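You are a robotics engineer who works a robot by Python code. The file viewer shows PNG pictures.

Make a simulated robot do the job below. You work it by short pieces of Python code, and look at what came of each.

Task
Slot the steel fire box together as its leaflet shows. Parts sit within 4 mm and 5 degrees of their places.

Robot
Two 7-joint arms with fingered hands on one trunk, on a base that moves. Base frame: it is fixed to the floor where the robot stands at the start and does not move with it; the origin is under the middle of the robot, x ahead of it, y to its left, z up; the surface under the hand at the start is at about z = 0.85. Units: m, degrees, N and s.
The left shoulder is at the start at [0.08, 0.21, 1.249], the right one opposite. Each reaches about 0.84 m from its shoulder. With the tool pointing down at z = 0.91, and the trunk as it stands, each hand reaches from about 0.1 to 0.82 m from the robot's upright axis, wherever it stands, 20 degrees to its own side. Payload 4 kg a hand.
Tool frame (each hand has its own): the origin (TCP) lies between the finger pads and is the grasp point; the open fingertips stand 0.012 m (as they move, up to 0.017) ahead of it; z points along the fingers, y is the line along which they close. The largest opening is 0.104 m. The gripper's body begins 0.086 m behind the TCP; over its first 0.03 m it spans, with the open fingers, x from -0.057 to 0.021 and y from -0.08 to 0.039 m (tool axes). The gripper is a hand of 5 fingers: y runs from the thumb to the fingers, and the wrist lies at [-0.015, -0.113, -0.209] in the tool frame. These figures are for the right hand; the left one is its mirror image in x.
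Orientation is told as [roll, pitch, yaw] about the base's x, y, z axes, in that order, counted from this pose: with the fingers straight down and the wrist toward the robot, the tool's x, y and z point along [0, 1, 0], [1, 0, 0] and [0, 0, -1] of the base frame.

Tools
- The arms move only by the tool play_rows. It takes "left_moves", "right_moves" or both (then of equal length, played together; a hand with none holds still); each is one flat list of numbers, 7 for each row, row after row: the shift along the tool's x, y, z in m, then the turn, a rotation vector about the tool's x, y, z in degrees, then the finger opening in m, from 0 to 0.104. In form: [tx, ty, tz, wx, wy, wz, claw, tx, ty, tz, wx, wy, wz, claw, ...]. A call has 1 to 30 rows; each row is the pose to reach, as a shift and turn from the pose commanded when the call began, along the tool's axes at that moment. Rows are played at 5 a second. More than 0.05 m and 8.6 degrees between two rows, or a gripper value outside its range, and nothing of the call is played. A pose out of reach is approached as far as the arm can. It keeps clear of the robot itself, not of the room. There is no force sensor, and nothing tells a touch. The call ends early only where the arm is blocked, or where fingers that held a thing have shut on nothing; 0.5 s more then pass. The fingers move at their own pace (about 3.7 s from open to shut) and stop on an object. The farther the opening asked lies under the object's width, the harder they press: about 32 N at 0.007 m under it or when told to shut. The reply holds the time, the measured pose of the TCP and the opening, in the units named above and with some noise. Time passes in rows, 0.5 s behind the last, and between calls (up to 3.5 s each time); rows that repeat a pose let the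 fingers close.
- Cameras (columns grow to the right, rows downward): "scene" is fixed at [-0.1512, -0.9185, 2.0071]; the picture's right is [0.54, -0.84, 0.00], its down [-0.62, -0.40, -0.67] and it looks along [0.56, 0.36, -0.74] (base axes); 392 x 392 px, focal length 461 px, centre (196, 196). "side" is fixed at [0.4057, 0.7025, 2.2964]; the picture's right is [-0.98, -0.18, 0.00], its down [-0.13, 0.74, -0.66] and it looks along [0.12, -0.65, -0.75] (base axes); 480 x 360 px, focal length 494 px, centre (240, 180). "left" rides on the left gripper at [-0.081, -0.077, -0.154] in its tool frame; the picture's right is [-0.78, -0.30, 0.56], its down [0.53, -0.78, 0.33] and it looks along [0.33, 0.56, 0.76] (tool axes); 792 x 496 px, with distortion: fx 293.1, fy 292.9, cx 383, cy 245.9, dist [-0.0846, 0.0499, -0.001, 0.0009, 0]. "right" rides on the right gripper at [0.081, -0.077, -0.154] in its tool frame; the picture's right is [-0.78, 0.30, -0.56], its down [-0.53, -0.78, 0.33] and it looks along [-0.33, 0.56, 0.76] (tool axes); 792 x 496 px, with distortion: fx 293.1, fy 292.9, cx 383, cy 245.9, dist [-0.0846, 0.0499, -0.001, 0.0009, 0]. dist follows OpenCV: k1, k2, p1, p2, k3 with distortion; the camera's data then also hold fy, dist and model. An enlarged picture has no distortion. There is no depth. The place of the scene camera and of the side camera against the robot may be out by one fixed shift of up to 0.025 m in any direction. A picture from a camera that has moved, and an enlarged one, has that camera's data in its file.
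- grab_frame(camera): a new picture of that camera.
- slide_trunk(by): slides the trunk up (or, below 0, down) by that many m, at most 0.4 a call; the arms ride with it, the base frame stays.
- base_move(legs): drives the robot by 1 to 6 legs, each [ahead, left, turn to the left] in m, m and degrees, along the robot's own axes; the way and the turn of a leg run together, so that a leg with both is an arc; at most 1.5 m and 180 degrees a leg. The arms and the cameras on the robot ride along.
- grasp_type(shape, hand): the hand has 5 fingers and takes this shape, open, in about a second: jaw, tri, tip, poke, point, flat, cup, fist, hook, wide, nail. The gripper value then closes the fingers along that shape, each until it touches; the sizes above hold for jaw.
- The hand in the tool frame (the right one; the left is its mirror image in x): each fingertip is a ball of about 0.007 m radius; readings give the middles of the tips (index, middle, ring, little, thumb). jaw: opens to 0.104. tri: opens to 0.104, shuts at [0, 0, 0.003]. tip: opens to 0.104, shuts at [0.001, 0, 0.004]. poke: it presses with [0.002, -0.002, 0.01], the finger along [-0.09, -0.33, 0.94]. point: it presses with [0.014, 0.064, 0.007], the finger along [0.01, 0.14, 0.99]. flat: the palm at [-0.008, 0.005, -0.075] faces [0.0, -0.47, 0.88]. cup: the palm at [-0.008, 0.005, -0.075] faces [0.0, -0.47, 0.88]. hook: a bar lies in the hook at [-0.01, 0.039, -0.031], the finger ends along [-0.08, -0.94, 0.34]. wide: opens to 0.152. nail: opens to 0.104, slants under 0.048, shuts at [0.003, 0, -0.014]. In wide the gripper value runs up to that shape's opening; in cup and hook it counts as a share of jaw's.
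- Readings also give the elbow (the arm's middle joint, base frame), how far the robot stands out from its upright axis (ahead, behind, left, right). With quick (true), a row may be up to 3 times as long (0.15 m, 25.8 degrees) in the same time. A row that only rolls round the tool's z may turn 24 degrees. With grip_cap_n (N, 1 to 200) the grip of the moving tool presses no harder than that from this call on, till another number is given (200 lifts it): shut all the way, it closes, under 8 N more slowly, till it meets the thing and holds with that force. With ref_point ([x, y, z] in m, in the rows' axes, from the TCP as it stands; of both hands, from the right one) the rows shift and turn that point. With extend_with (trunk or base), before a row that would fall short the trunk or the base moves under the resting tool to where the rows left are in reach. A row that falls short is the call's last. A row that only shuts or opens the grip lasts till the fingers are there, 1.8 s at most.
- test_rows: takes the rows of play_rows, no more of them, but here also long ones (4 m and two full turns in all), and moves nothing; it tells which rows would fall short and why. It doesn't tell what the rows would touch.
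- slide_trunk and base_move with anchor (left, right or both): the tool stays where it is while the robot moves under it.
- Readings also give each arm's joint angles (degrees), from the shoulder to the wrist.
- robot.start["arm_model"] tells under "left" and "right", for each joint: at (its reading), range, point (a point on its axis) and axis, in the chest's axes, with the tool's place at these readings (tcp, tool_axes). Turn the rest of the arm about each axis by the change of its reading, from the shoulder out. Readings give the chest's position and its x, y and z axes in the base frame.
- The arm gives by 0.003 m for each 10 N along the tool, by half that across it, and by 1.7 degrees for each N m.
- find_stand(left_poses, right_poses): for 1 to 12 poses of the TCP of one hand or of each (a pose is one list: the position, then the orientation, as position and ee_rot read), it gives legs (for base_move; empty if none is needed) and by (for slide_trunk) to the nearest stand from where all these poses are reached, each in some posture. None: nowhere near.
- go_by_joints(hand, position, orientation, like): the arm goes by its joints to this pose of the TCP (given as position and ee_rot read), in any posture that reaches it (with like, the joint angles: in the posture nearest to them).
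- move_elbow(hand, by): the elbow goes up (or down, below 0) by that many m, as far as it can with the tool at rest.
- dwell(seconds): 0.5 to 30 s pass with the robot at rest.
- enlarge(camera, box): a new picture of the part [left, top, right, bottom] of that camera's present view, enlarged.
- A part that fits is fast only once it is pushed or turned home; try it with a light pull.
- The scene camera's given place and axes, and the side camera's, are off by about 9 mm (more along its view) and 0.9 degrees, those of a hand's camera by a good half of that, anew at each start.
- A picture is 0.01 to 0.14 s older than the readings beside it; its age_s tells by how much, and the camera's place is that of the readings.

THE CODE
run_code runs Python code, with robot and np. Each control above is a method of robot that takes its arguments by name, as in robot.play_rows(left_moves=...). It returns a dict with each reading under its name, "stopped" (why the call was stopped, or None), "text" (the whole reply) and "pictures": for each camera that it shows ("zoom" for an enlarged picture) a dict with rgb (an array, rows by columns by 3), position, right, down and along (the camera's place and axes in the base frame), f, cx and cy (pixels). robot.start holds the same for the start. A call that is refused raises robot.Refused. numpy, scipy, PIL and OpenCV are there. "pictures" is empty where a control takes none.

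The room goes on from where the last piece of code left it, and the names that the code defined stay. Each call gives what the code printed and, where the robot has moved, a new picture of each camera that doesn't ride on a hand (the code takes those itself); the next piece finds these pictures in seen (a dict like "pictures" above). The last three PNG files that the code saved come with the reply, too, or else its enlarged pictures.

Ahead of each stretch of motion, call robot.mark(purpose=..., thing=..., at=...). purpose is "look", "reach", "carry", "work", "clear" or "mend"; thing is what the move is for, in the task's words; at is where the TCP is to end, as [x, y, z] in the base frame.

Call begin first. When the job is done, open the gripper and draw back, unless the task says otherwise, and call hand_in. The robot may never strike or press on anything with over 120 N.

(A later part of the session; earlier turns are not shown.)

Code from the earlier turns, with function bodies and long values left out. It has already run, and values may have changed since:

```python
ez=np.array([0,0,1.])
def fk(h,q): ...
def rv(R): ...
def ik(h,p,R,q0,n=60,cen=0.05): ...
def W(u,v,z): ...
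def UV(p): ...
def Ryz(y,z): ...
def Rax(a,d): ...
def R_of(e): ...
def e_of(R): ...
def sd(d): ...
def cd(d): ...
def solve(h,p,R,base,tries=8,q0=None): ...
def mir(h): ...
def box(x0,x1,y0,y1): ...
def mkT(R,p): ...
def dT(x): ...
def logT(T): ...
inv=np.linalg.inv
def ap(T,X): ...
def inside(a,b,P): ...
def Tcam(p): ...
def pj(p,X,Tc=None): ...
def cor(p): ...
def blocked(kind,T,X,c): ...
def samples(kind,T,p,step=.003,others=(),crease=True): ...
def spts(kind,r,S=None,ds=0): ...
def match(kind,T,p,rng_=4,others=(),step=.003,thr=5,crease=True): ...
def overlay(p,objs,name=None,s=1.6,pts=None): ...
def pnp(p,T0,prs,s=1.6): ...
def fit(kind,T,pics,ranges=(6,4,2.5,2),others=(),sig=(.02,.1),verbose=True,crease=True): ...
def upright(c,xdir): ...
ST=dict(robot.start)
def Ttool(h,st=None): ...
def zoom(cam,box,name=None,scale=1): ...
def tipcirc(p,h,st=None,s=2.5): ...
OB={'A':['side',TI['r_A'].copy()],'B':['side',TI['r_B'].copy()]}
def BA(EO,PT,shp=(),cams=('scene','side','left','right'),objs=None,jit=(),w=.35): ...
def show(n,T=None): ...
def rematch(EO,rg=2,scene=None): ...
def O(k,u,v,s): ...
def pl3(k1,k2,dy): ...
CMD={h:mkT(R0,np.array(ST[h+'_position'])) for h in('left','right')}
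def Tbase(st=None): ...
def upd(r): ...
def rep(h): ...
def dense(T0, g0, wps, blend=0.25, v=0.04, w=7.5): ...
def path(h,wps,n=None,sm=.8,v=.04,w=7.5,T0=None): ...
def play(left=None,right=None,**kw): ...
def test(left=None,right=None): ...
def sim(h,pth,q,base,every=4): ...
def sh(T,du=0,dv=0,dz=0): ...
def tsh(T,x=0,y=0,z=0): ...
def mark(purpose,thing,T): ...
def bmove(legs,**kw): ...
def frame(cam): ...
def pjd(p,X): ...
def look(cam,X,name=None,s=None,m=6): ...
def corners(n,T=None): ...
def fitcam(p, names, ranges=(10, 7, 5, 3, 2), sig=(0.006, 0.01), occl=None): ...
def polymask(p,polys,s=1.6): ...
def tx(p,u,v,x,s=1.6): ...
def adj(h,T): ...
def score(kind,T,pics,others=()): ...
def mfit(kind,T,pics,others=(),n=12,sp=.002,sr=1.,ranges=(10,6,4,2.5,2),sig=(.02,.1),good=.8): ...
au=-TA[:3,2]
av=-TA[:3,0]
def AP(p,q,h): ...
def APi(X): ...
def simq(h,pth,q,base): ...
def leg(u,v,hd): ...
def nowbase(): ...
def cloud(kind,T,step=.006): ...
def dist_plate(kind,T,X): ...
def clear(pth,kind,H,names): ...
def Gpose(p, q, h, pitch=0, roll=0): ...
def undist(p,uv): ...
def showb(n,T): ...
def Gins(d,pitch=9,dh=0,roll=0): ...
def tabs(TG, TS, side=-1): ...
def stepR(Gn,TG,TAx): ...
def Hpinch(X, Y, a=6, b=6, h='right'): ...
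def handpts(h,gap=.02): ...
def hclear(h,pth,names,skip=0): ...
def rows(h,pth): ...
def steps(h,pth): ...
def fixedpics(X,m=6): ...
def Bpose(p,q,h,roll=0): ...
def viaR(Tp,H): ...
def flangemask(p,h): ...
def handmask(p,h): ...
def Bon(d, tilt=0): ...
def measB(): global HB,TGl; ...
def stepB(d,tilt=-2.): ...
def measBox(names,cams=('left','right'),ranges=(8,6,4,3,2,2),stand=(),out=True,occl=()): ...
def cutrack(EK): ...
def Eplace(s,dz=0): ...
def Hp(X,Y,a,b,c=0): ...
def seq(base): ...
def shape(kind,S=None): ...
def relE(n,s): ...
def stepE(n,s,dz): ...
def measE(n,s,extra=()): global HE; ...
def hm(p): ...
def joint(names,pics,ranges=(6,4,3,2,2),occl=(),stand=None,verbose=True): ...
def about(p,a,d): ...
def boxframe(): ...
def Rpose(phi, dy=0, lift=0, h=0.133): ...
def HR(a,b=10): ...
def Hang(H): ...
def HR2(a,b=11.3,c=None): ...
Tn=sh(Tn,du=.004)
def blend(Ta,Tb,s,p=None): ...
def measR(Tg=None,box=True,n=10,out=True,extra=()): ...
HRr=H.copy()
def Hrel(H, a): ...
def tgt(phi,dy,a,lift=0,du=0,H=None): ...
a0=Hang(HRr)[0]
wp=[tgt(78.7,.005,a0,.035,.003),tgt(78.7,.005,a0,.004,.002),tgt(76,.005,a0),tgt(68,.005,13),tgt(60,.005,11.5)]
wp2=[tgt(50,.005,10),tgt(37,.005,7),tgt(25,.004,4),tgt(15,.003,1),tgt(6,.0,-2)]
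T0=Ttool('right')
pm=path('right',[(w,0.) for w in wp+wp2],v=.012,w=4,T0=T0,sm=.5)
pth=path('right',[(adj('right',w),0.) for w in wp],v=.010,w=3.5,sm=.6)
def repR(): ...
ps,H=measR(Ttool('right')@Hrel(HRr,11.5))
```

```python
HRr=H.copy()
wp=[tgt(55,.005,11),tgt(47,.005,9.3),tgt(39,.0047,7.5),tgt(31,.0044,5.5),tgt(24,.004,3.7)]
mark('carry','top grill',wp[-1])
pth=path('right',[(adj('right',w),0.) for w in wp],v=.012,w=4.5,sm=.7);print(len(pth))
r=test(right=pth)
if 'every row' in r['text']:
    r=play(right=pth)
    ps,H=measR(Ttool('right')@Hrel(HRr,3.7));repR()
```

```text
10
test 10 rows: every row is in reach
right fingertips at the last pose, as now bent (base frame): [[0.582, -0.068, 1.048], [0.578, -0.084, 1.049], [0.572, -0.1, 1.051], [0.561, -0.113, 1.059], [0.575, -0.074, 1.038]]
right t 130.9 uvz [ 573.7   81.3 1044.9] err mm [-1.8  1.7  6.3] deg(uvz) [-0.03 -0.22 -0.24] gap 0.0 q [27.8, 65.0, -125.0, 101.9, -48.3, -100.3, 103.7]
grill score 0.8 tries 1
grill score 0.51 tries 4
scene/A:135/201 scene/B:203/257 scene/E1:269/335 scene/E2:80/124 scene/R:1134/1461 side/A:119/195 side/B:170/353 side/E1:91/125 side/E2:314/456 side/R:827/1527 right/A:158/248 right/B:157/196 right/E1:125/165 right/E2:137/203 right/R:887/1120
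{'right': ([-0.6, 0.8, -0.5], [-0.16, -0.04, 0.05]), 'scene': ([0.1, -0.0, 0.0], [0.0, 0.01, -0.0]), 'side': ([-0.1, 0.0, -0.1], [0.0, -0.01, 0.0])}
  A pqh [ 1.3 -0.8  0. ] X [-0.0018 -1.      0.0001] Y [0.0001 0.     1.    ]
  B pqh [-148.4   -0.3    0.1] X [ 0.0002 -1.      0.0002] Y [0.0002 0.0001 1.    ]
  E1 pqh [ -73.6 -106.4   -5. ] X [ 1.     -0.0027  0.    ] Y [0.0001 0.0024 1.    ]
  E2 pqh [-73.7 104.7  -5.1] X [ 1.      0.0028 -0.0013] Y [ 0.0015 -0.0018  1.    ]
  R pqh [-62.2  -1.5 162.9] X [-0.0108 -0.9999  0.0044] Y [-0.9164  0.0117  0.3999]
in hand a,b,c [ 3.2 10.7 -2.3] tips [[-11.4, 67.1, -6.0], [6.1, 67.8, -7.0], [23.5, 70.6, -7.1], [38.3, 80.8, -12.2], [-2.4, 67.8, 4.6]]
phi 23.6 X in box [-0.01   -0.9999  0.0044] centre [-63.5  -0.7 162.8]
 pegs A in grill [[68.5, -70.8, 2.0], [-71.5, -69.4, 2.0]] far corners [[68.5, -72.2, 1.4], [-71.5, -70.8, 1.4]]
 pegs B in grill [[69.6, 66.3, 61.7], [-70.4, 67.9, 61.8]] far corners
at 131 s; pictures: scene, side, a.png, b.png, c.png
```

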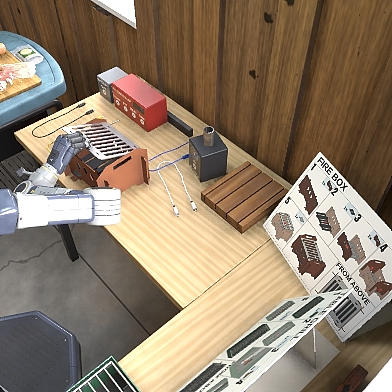

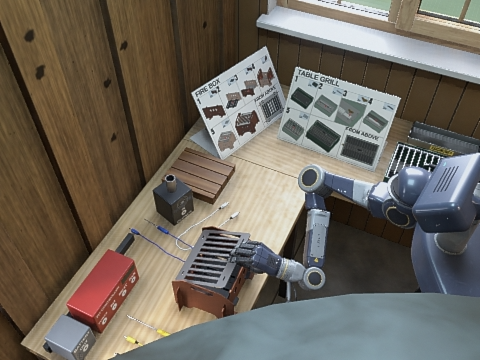

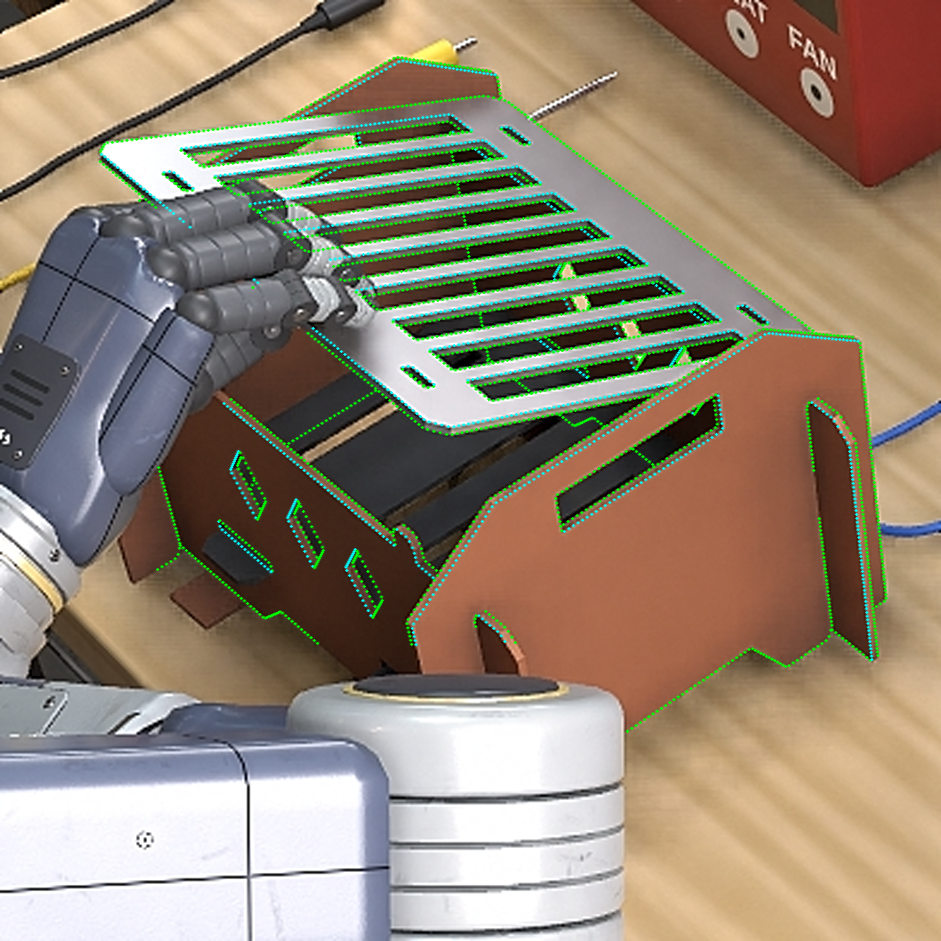

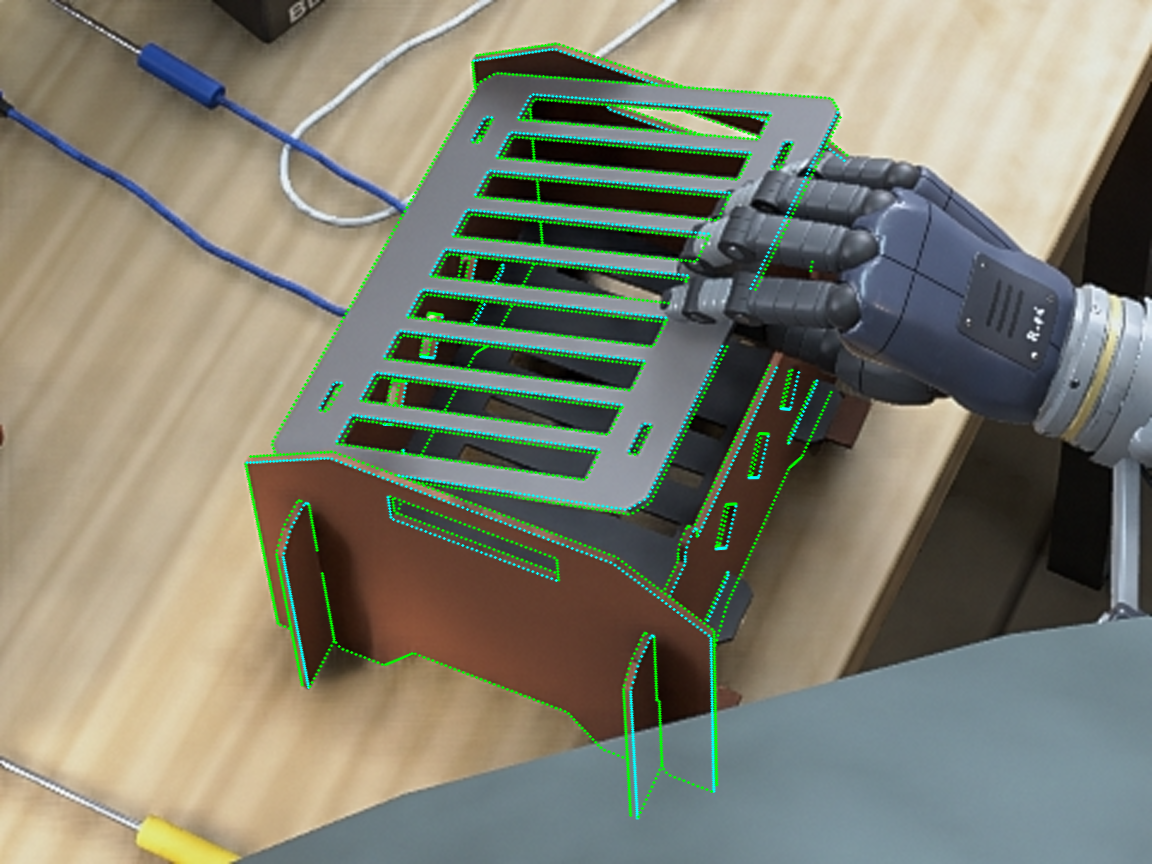

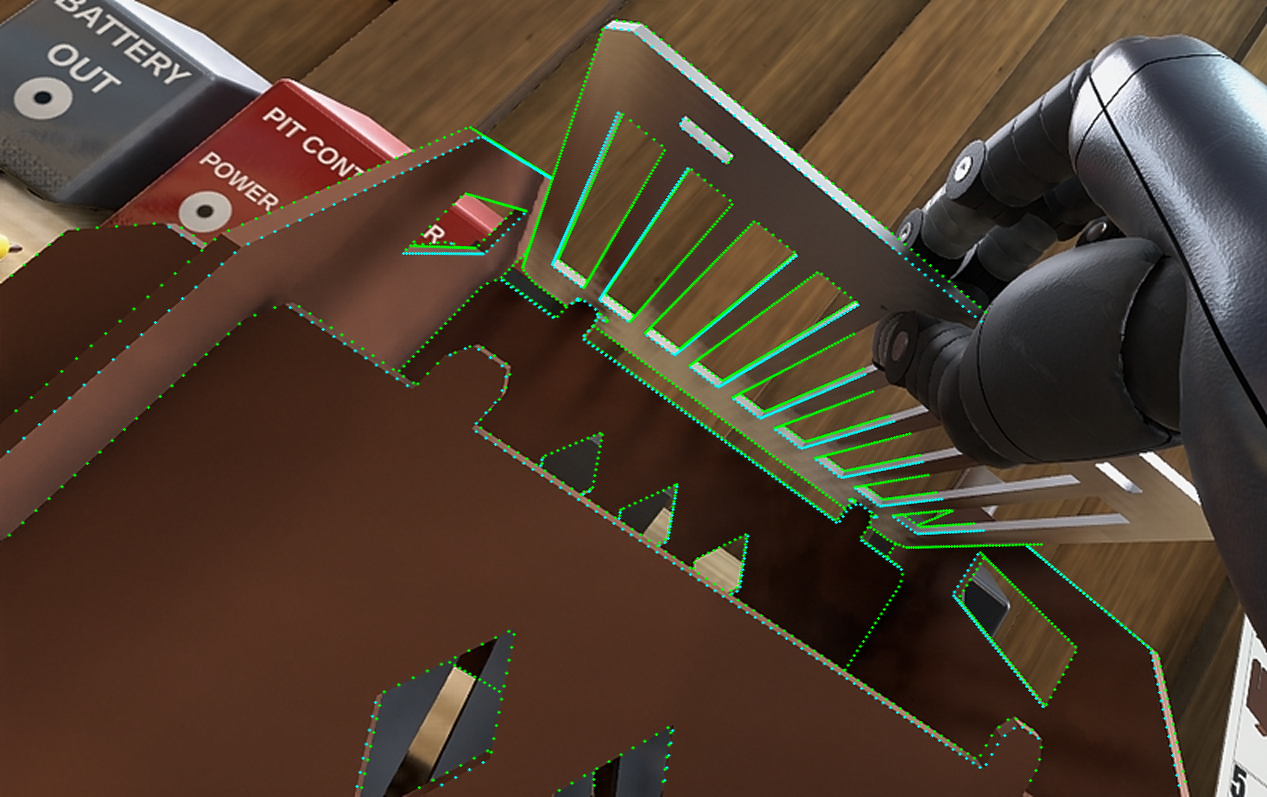

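```python
HRr=H.copy()
wp=[tgt(17,.002,1.2),tgt(10,0.,-.8)]
mark('carry','top grill',wp[-1])
pm=path('right',[(w,0.) for w in wp],v=.008,w=3,T0=Ttool('right'),sm=.7);hclear('right',pm,['A','B','E1','E2'])
pth=path('right',[(adj('right',w),0.) for w in wp],v=.008,w=3,sm=.7);print(len(pth))
r=test(right=pth)
if 'every row' in r['text']:
    r=play(right=pth)
    ps,H=measR(Ttool('right')@Hrel(HRr,-.8));repR()
```

```text
hand clear right {'A': (np.float64(131.9), 1, 4), 'B': (np.float64(15.5), 6, 5), 'E1': (np.float64(63.8), 6, 3), 'E2': (np.float64(83.8), 6, 8), 'table': np.float64(33.6)}
7
test 7 rows: every row is in reach
right fingertips at the last pose, as now bent (base frame): [[0.568, -0.064, 1.017], [0.564, -0.081, 1.018], [0.558, -0.098, 1.019], [0.546, -0.11, 1.026], [0.562, -0.072, 1.007]]
right t 132.7 uvz [ 560.3   78.3 1013.7] err mm [-1.6 -0.5  6.1] deg(uvz) [-0.13 -0.2   0.34] gap 0.0 q [32.5, 51.2, -126.3, 90.7, -70.4, -97.4, 105.5]
grill score 0.75 tries 1
grill score 0.47 tries 4
scene/A:132/182 scene/B:269/368 scene/E1:356/457 scene/E2:157/197 scene/R:1087/1454 side/A:111/205 side/B:105/270 side/E1:137/199 side/E2:295/456 side/R:546/1489 right/A:25/38 right/B:200/263 right/E1:50/62 right/E2:98/120 right/R:650/873
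{'right': ([-0.3, 0.2, -0.8], [-0.07, 0.03, -0.06]), 'scene': ([0.4, -0.1, 0.0], [0.0, 0.01, -0.0]), 'side': ([-0.2, -0.1, 0.0], [0.0, -0.01, 0.0])}
  A pqh [ 1.6 -1.   0. ] X [-0.0012 -1.      0.    ] Y [ 0.0001 -0.0001  1.    ]
  B pqh [-148.1   -0.6    0.1] X [ 0.0004 -1.      0.0001] Y [0.0001 0.     1.    ]
  E1 pqh [ -73.2 -106.6   -5. ] X [ 1.     -0.0035 -0.0002] Y [0.0003 0.0025 1.    ]
  E2 pqh [-73.4 104.4  -5. ] X [ 1.      0.0038 -0.0018] Y [ 0.0019 -0.0015  1.    ]
  R pqh [-71.2  -1.6 145.2] X [ 0.0138 -0.9981  0.06  ] Y [-0.9792 -0.0014  0.2026]
in hand a,b,c [ 1.   7.3 -3.2] tips [[-9.0, 67.0, -5.0], [7.8, 67.3, -6.8], [26.4, 68.2, -7.1], [40.4, 80.0, -10.6], [-0.6, 68.2, 4.8]]
phi 11.7 X in box [ 0.0142 -0.9981  0.06  ] centre [-72.8  -0.6 145.2]
 pegs A in grill [[69.5, -73.5, 1.5], [-70.2, -73.9, -7.1]] far corners [[69.6, -75.0, 1.2], [-70.2, -75.4, -7.4]]
 pegs B in grill [[67.1, 72.9, 31.6], [-72.6, 72.7, 23.0]] far corners
at 133 s; pictures: scene, side, a.png, b.png, c.png
```

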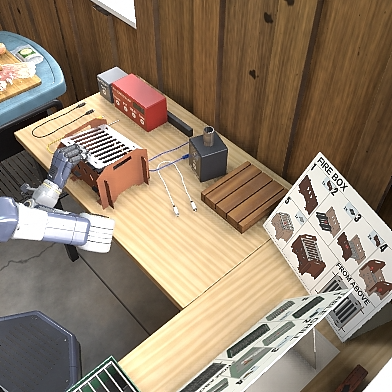

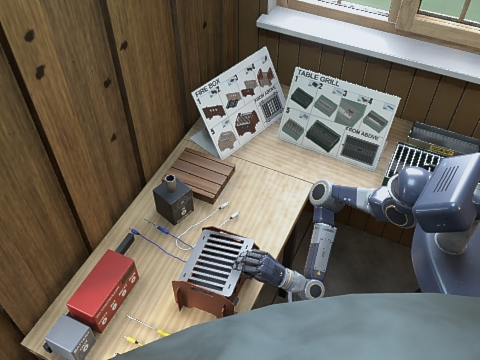

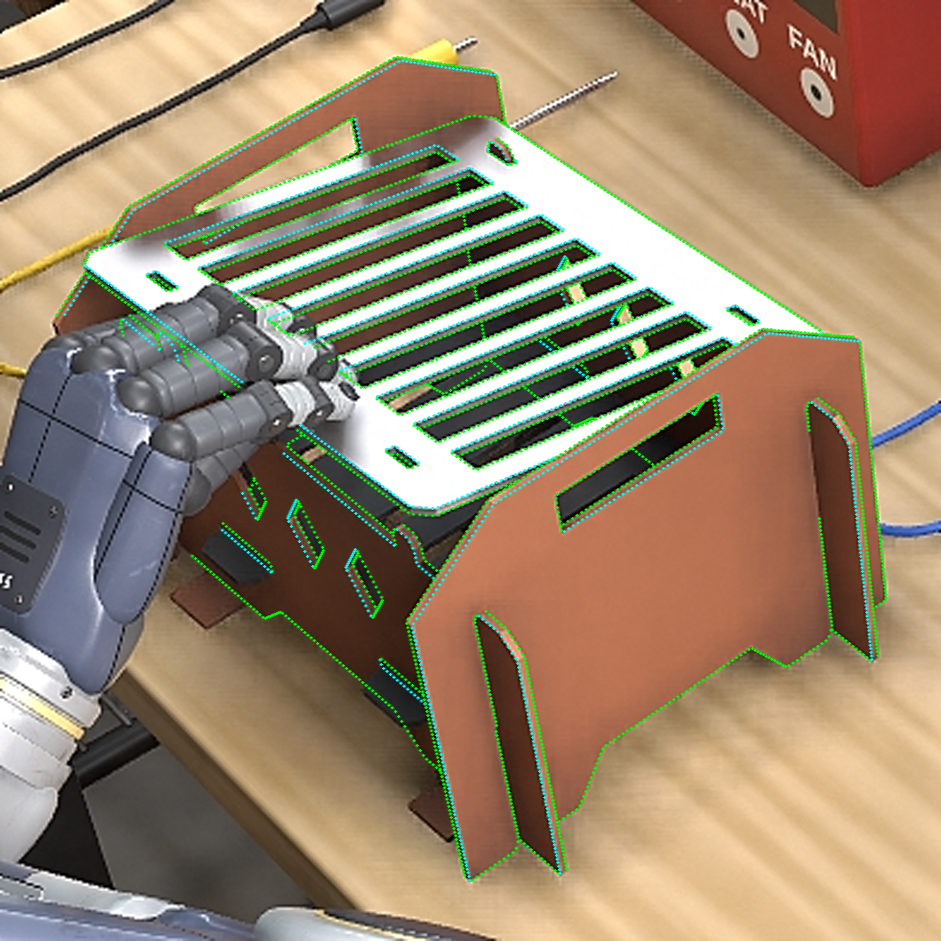

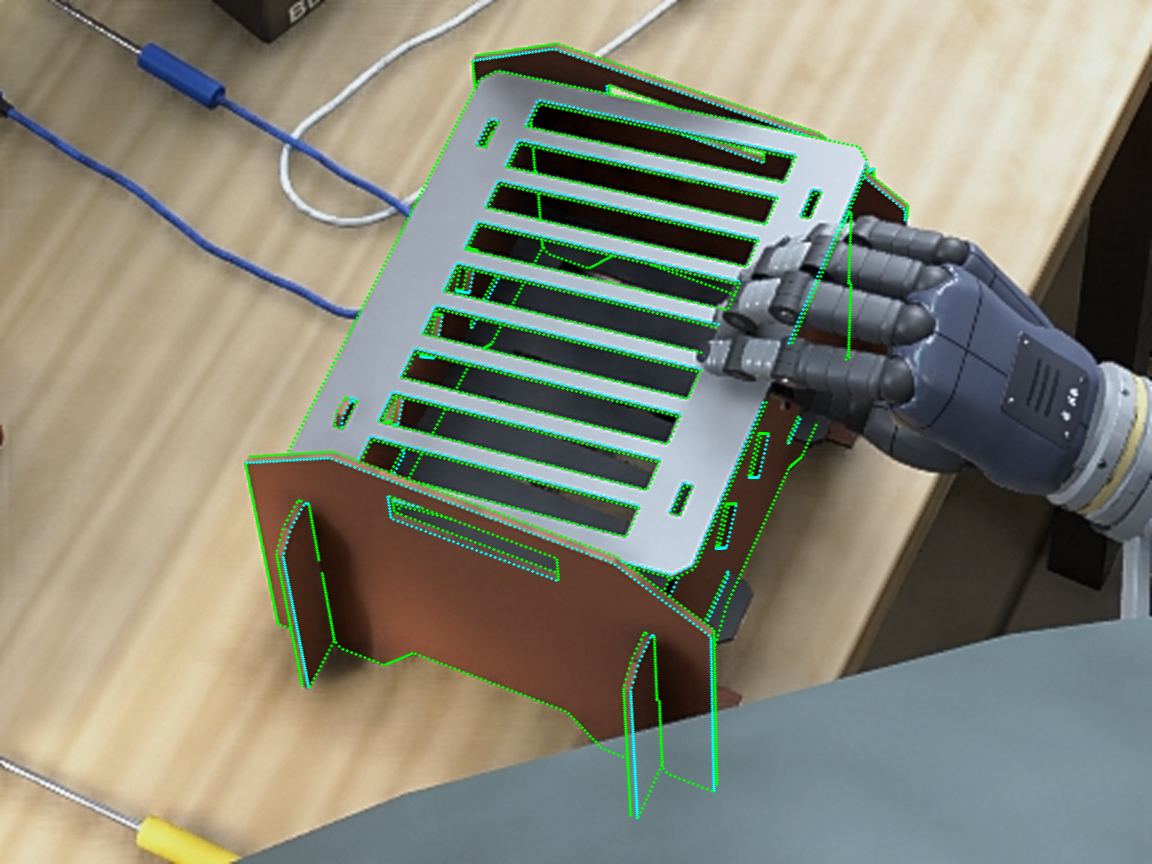

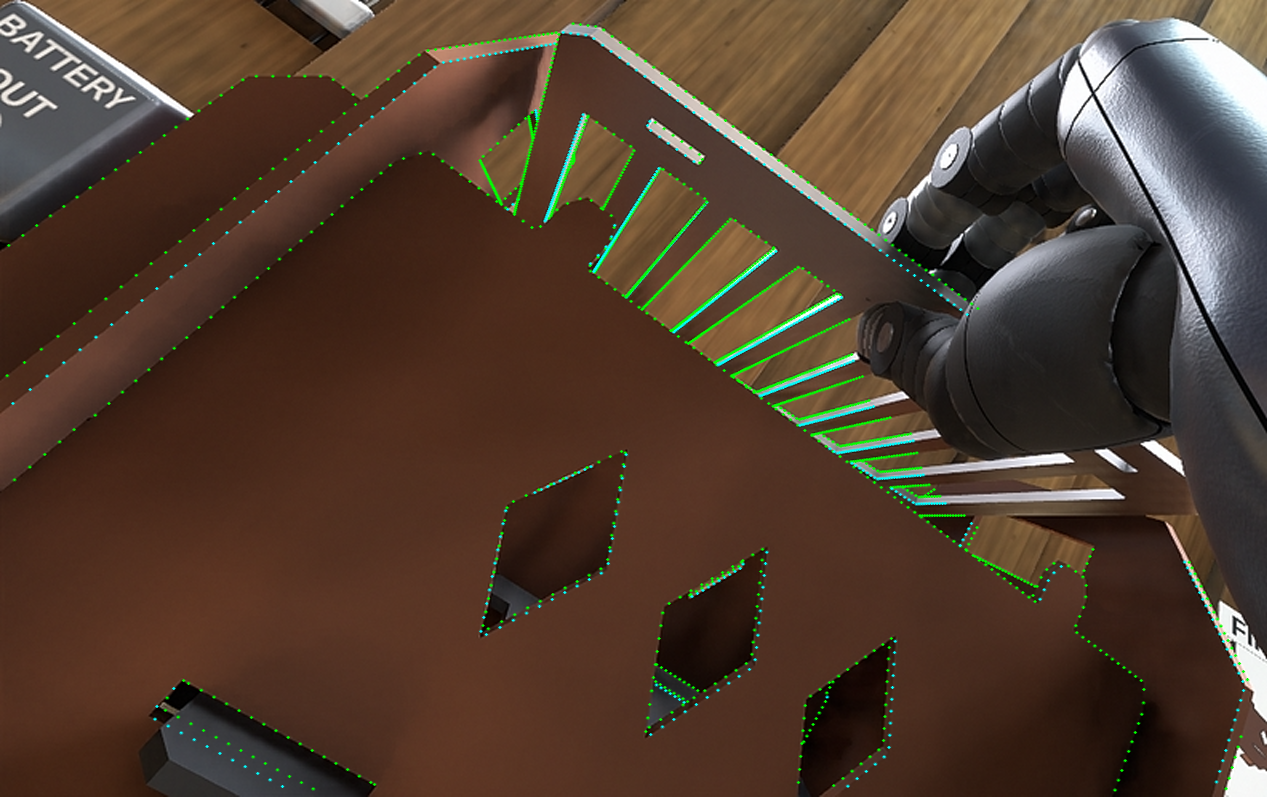

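```python
from scipy.optimize import brentq
TR=OB['R'][1];Tt=Ttool('right')
Pth=ap(TR,[[-.0006,.068,.0015]])[0];Pl=ap(TR,[[-.07,-.075,0]])[0]
ax=(Pl-Pth)/np.linalg.norm(Pl-Pth)
d=brentq(lambda d:(about(Pth,ax,d)@TR)[2,0],-10,10);TL=about(Pth,ax,d)@TR;showb('R level',TL)
Hl=inv(Tt)@TL;print(d,Hang(Hl))
Td=Rpose(11.5,-.0013,h=.1222);showb('Td',Td)
T1=Td@inv(Hrel(Hl,1.))
print('move',(UV(T1[:3,3]-Tt[:3,3])*1000).round(1),np.degrees(UV(rv(T1[:3,:3]@Tt[:3,:3].T))).round(2))
hclear('right',[(T1,0.)],['B'])
pz=look('side',ap(OB['A'][1],[[.09,.12,.02],[.05,.14,-.02],[.09,.14,-.02],[.05,.12,.02]]),name='a.png')
pz=look('scene',ap(OB['A'][1],[[.09,.12,.02],[-.09,.14,-.02],[.09,.14,-.02],[-.09,.12,.02]]),name='b.png')
pz=look('right',ap(Tt,[[-.03,-.05,.02],[.03,.02,.02],[.03,-.05,-.05],[-.03,.02,-.05]]),name='c.png')
```

```text
R level pqh [-71.6  -1.7 143.2] X [ 0.0012 -1.     -0.    ] Y [-0.9728 -0.0011  0.2316]
3.905613906287596 [ 2.5429 10.8835 -2.8803]
  Td pqh [-71.4  -0.9 138.9] X [-0.0004 -1.      0.    ] Y [-0.9799  0.0004  0.1994]
move [-0.3  0.8 -6.5] [ 0.02 -0.35 -0.09]
hand clear right {'B': (np.float64(9.8), 0, 5), 'table': np.float64(25.7)}
at 133 s; pictures: a.png, b.png, c.png
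```

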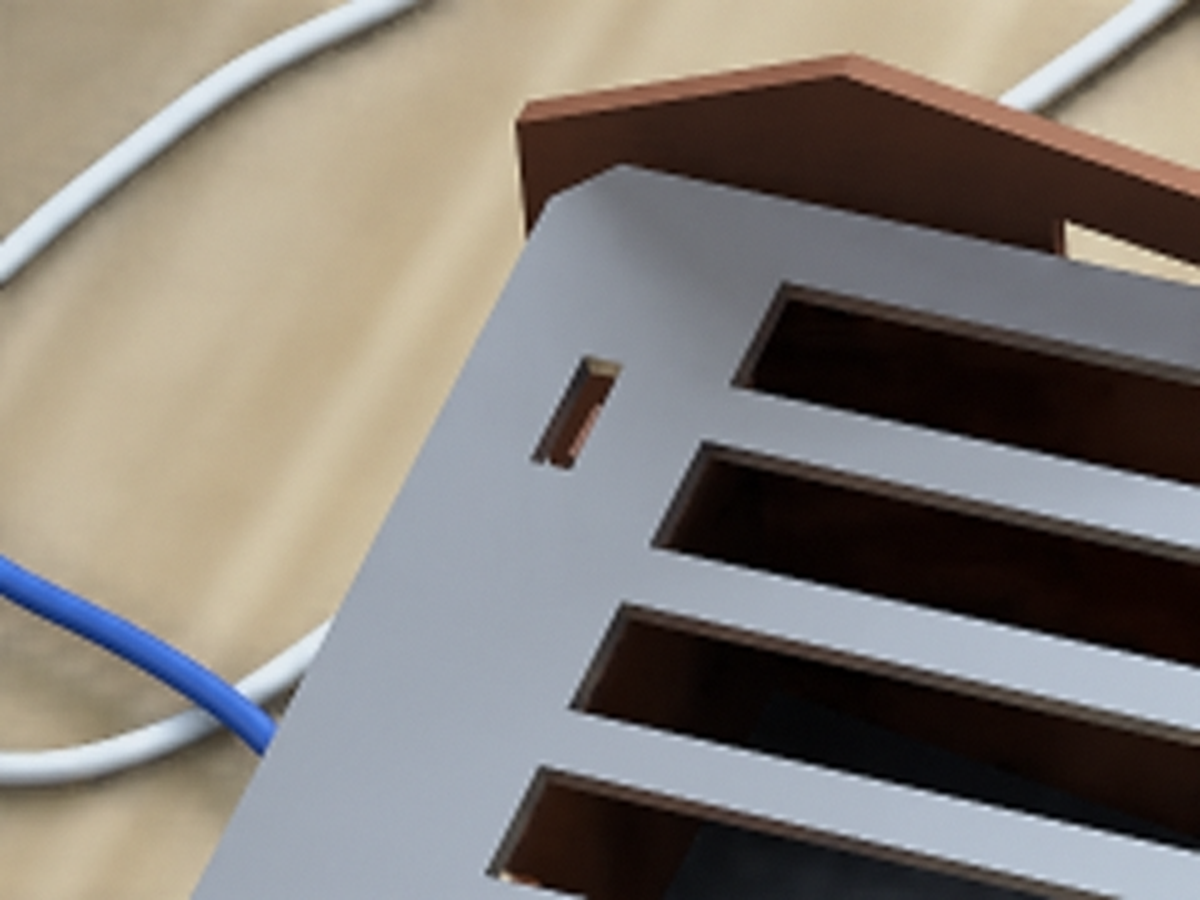

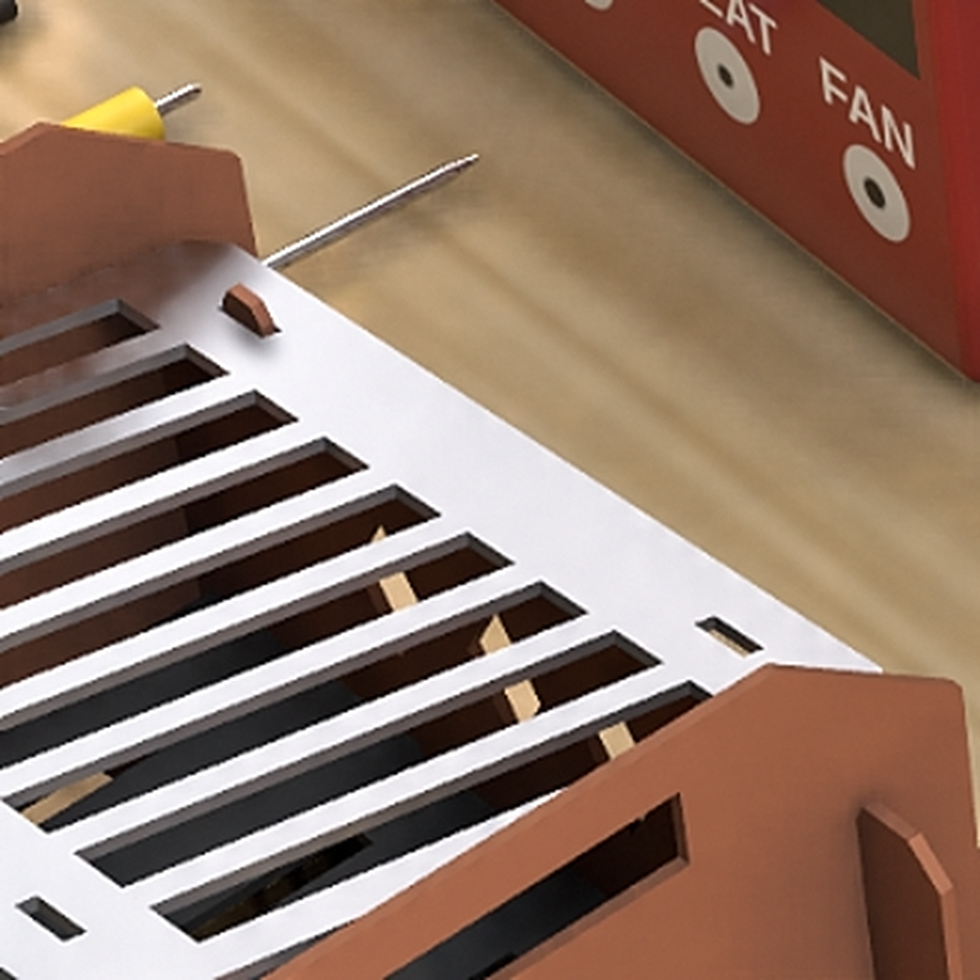

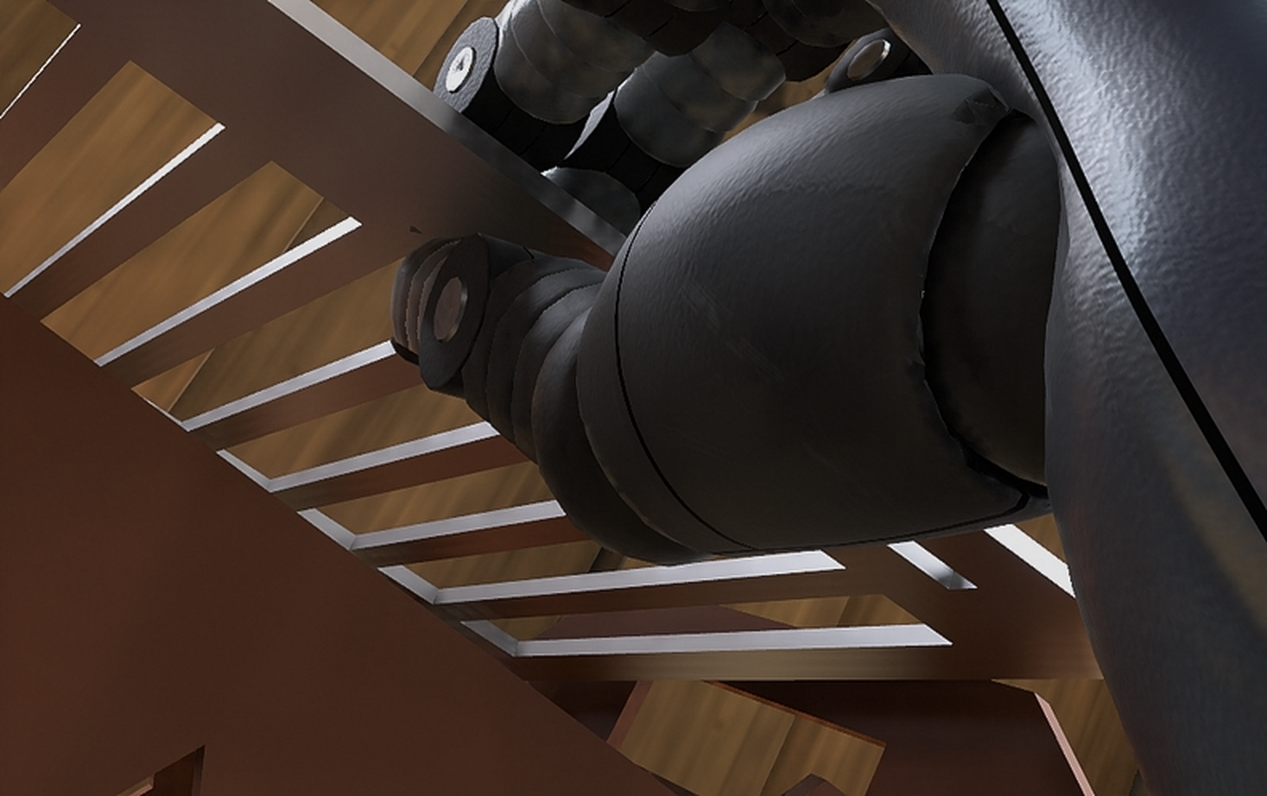

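```python
Ta=sh(about(Pl,ez,-.8)@Tt,du=-.0003,dz=-.001)
print('move',(UV(Ta[:3,3]-Tt[:3,3])*1000).round(1))
mark('carry','top grill',Ta)
r=play(right=path('right',[(adj('right',Ta),0.)],n=2,sm=0))
ps,H=measR(Ttool('right')@Hl);repR()
```

```text
move [-1.3  1.9 -1. ]
right t 133.5 uvz [ 559.    80.9 1012.4] err mm [-1.4  0.1  5.8] deg(uvz) [0.08 0.03 0.2 ] gap 0.0 q [33.9, 48.0, -123.8, 90.4, -73.1, -95.0, 103.7]
grill score 0.71 tries 1
grill score 0.43 tries 4
scene/A:91/183 scene/B:135/366 scene/E1:341/457 scene/E2:130/191 scene/R:577/1438 side/A:107/198 side/B:86/267 side/E1:162/228 side/E2:256/457 side/R:555/1462 right/A:15/18 right/B:200/264 right/E1:13/47 right/E2:36/115 right/R:572/738
{'right': ([-0.5, 1.2, -1.0], [-0.04, -0.05, -0.05]), 'scene': ([0.5, 0.4, 0.3], [-0.02, 0.02, 0.01]), 'side': ([-0.3, 0.4, -0.3], [-0.01, -0.02, 0.0])}
  A pqh [2.  0.2 0. ] X [ 0.0038 -1.      0.    ] Y [ 0. -0.  1.]
  B pqh [-148.1    0.4    0.2] X [ 0.0038 -1.     -0.0001] Y [ 0.0002 -0.0001  1.    ]
  E1 pqh [ -73.1 -106.5   -6.6] X [ 1.     -0.0046 -0.0016] Y [0.0018 0.0032 1.    ]
  E2 pqh [-73.  105.4  -6.9] X [ 1.     -0.0008  0.0012] Y [-0.0011 -0.0047  1.    ]
  R pqh [-72.1   1.3 141.9] X [-0.0002 -1.      0.0003] Y [-0.9724  0.0003  0.2331]
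in hand a,b,c [ 2.4 10.5 -2.1] tips [[-8.9, 67.6, -4.3], [7.8, 68.2, -6.9], [25.3, 70.8, -7.8], [40.0, 81.4, -12.2], [0.0, 68.7, 5.1]]
phi 13.5 X in box [-0.004  -1.      0.0003] centre [-74.1   1.4 141.9]
 pegs A in grill [[71.1, -74.4, -8.7], [-68.9, -73.9, -8.6]] far corners [[71.1, -75.9, -9.0], [-68.9, -75.3, -8.9]]
 pegs B in grill [[71.0, 71.5, 26.2], [-69.0, 72.0, 26.3]] far corners
at 134 s; pictures: scene, side, a.png, b.png, c.png
```

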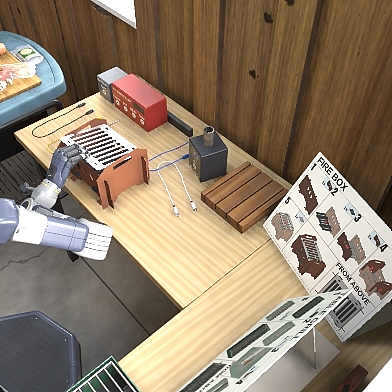

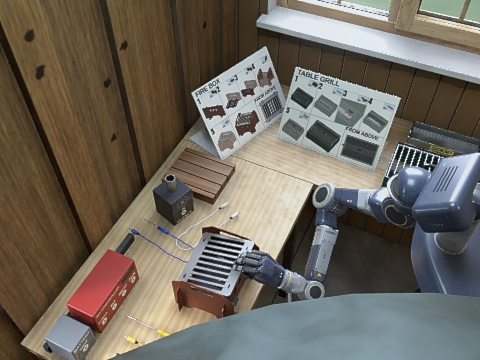

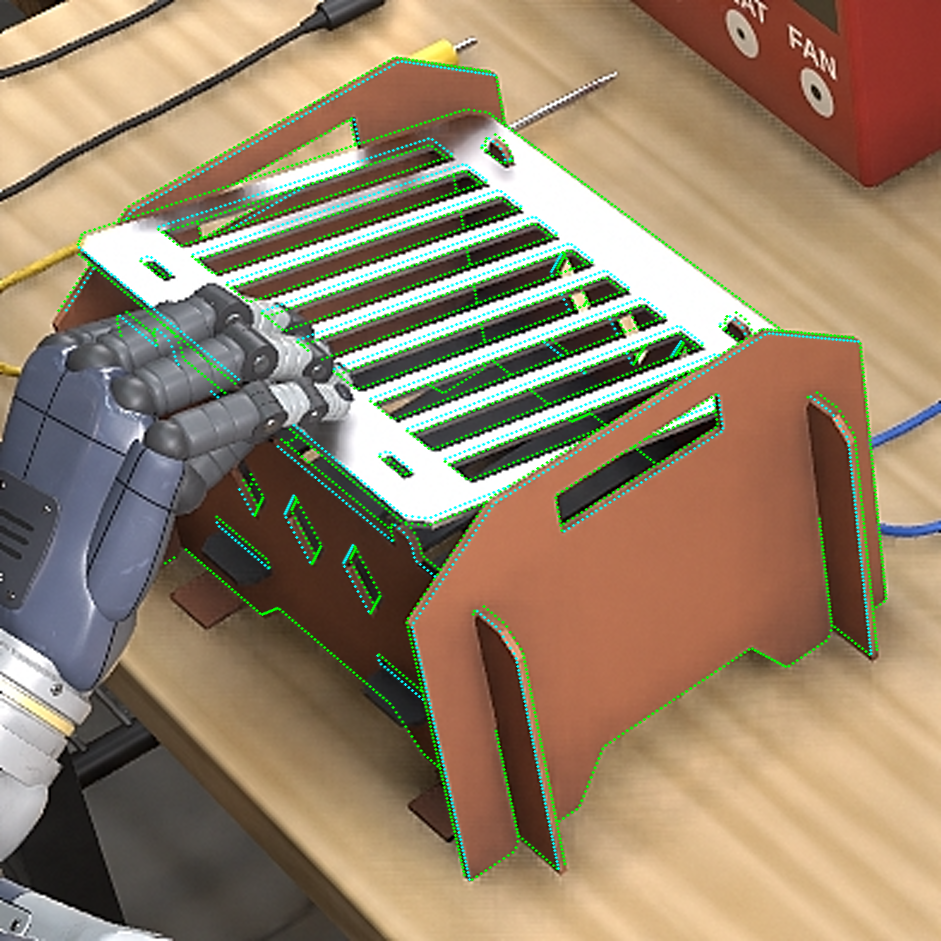

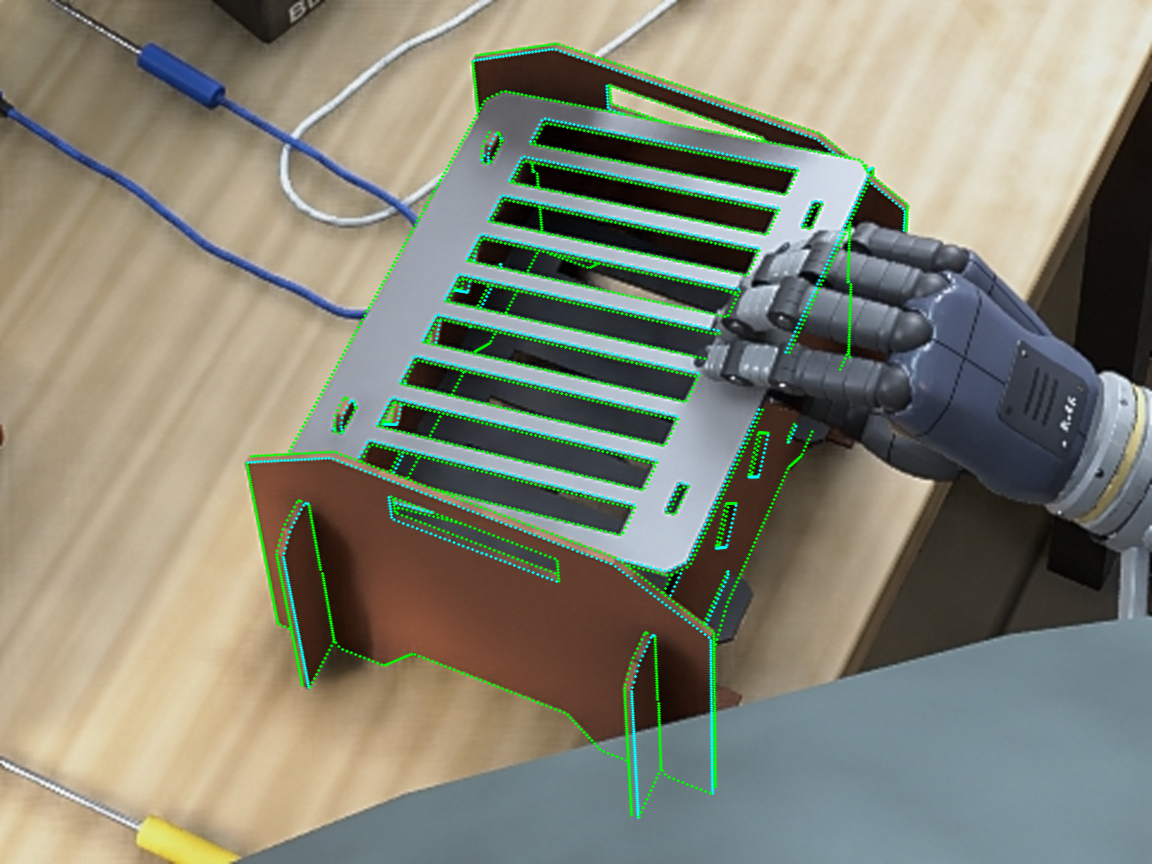

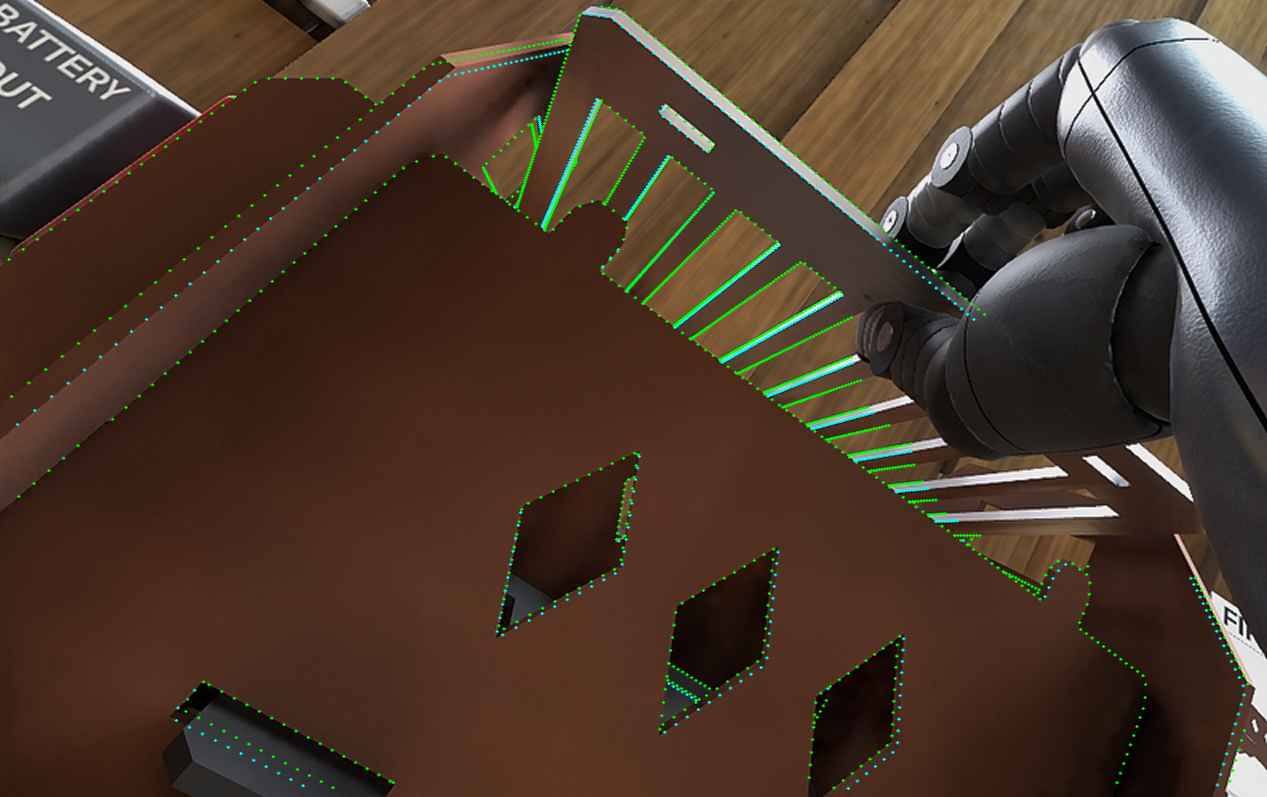

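```python
mark('carry','top grill',Ttool('right'))
r=play(right=[(CMD['right'],.014)])
print(ST['right_fingertips'])
def setp(n,p,q,h,X,Y):
    X=np.array(X,float);Y=np.array(Y,float);X/=np.linalg.norm(X);Y-=X*(X@Y);Y/=np.linalg.norm(Y);B=np.array([au,av,ez]).T
    OB[n][1]=mkT(B@np.array([X,Y,np.cross(X,Y)]).T,AP(0,0,0)+B@np.array([p,q,h])/1000)
def resetbox():
    setp('A',1.4,-.8,0,[-.0015,-1,0],[0,0,1]);setp('B',-148.3,-.4,0,[.0003,-1,0],[0,0,1]);setp('E1',-73.4,-106.4,-5,[1,-.003,0],[.0003,.0025,1]);setp('E2',-73.6,104.6,-5,[1,.003,-.0013],[.0015,-.0018,1])
resetbox();showb('A',OB['A'][1])
def measR2(phis,hand=True):
    oth=[tuple(OB[k]) for k in('A','B','E1','E2')]
    X=np.vstack([corners('R',Rpose(phis[-1],-.0013,h=.1222))]+[corners(k) for k in('A','B','E1','E2')]);ps=fixedpics(X)
    best=max([(score('grill',T,ps,oth),i,T) for i,T in enumerate([fit('grill',Rpose(f,-.0013,h=.1222),ps,(5,3,2,2),oth,verbose=False) for f in phis])]);OB['R'][1]=best[2];print('score',best[0])
    joint(['A','B','E1','E2','R'],ps,ranges=(3,2,2),occl=['G']);repR()
    sc=[tuple(OB[k]) for k in('A','B','E1','E2','R')];overlay(ps[0],sc,'a.png',2.4);overlay(ps[1],sc,'b.png',2.4)
    P=ap(Ttool('right'),np.array(ST['right_fingertips']));print('tips in grill',(ap(inv(OB['R'][1]),P)*1000).round(1).tolist(),'thumb pqh',APi(P[4]))
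    if hand: ps.append(look('right',ap(Ttool('right'),[[-.03,-.05,.03],[.08,.02,.02],[.08,-.03,-.02],[.03,-.05,-.05],[-.03,.02,-.05]]),name='c.png'))
    return ps
ps=measR2([9,10,11,12,13])
```

```text
right t 135.0 uvz [ 559.6   82.6 1011.3] err mm [-0.9  1.8  4.7] deg(uvz) [-0.08 -0.14  0.23] gap 0.0162 q [33.9, 48.1, -124.0, 90.4, -73.2, -95.0, 103.6]
[[0.0053, 0.0141, 0.0039], [-0.0112, 0.0139, 0.0039], [-0.0279, 0.0139, -0.0004], [-0.0432, 0.0155, -0.0125], [0.0006, -0.0193, 0.003]]
  A pqh [ 1.4 -0.8  0. ] X [-0.0015 -1.      0.    ] Y [ 0.0001 -0.      1.    ]
score 0.5242655309062069
scene/A:132/186 scene/B:228/312 scene/E1:347/457 scene/E2:159/194 scene/R:985/1413 side/A:124/199 side/B:89/243 side/E1:180/249 side/E2:305/456 side/R:535/1475
{'scene': ([0.0, -0.0, -0.0], [-0.0, 0.0, 0.01]), 'side': ([0.0, -0.0, -0.1], [0.0, -0.0, -0.0])}
  A pqh [ 1.  -0.9  0. ] X [-0.0022 -1.      0.0001] Y [ 0.0001 -0.      1.    ]
  B pqh [-148.6   -0.3    0. ] X [ 0.0002 -1.      0.    ] Y [ 0.0001 -0.      1.    ]
  E1 pqh [ -73.9 -106.5   -4.8] X [ 1.     -0.004  -0.0005] Y [0.0008 0.0027 1.    ]
  E2 pqh [-73.8 104.5  -5. ] X [ 1.      0.003  -0.0003] Y [ 0.0006 -0.0012  1.    ]
  R pqh [-73.2  -0.6 136.6] X [ 0.0029 -1.     -0.0006] Y [-0.9856 -0.003   0.1687]
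phi 9.7 X in box [ 0.0039 -1.     -0.0006] centre [-74.2   0.2 136.6]
 pegs A in grill [[70.5, -73.3, -9.0], [-69.5, -74.1, -9.0]] far corners [[70.5, -74.8, -9.2], [-69.5, -75.5, -9.3]]
 pegs B in grill [[69.5, 73.9, 16.2], [-70.5, 73.5, 16.3]] far corners 
tips in grill [[-13.7, 65.7, -23.1], [2.6, 65.0, -25.9], [19.1, 68.5, -29.0], [34.4, 79.9, -33.6], [-2.9, 66.8, 8.9]] thumb pqh [-140.5    2.2  139.1]
at 135 s; pictures: scene, side, a.png, b.png, c.png
```

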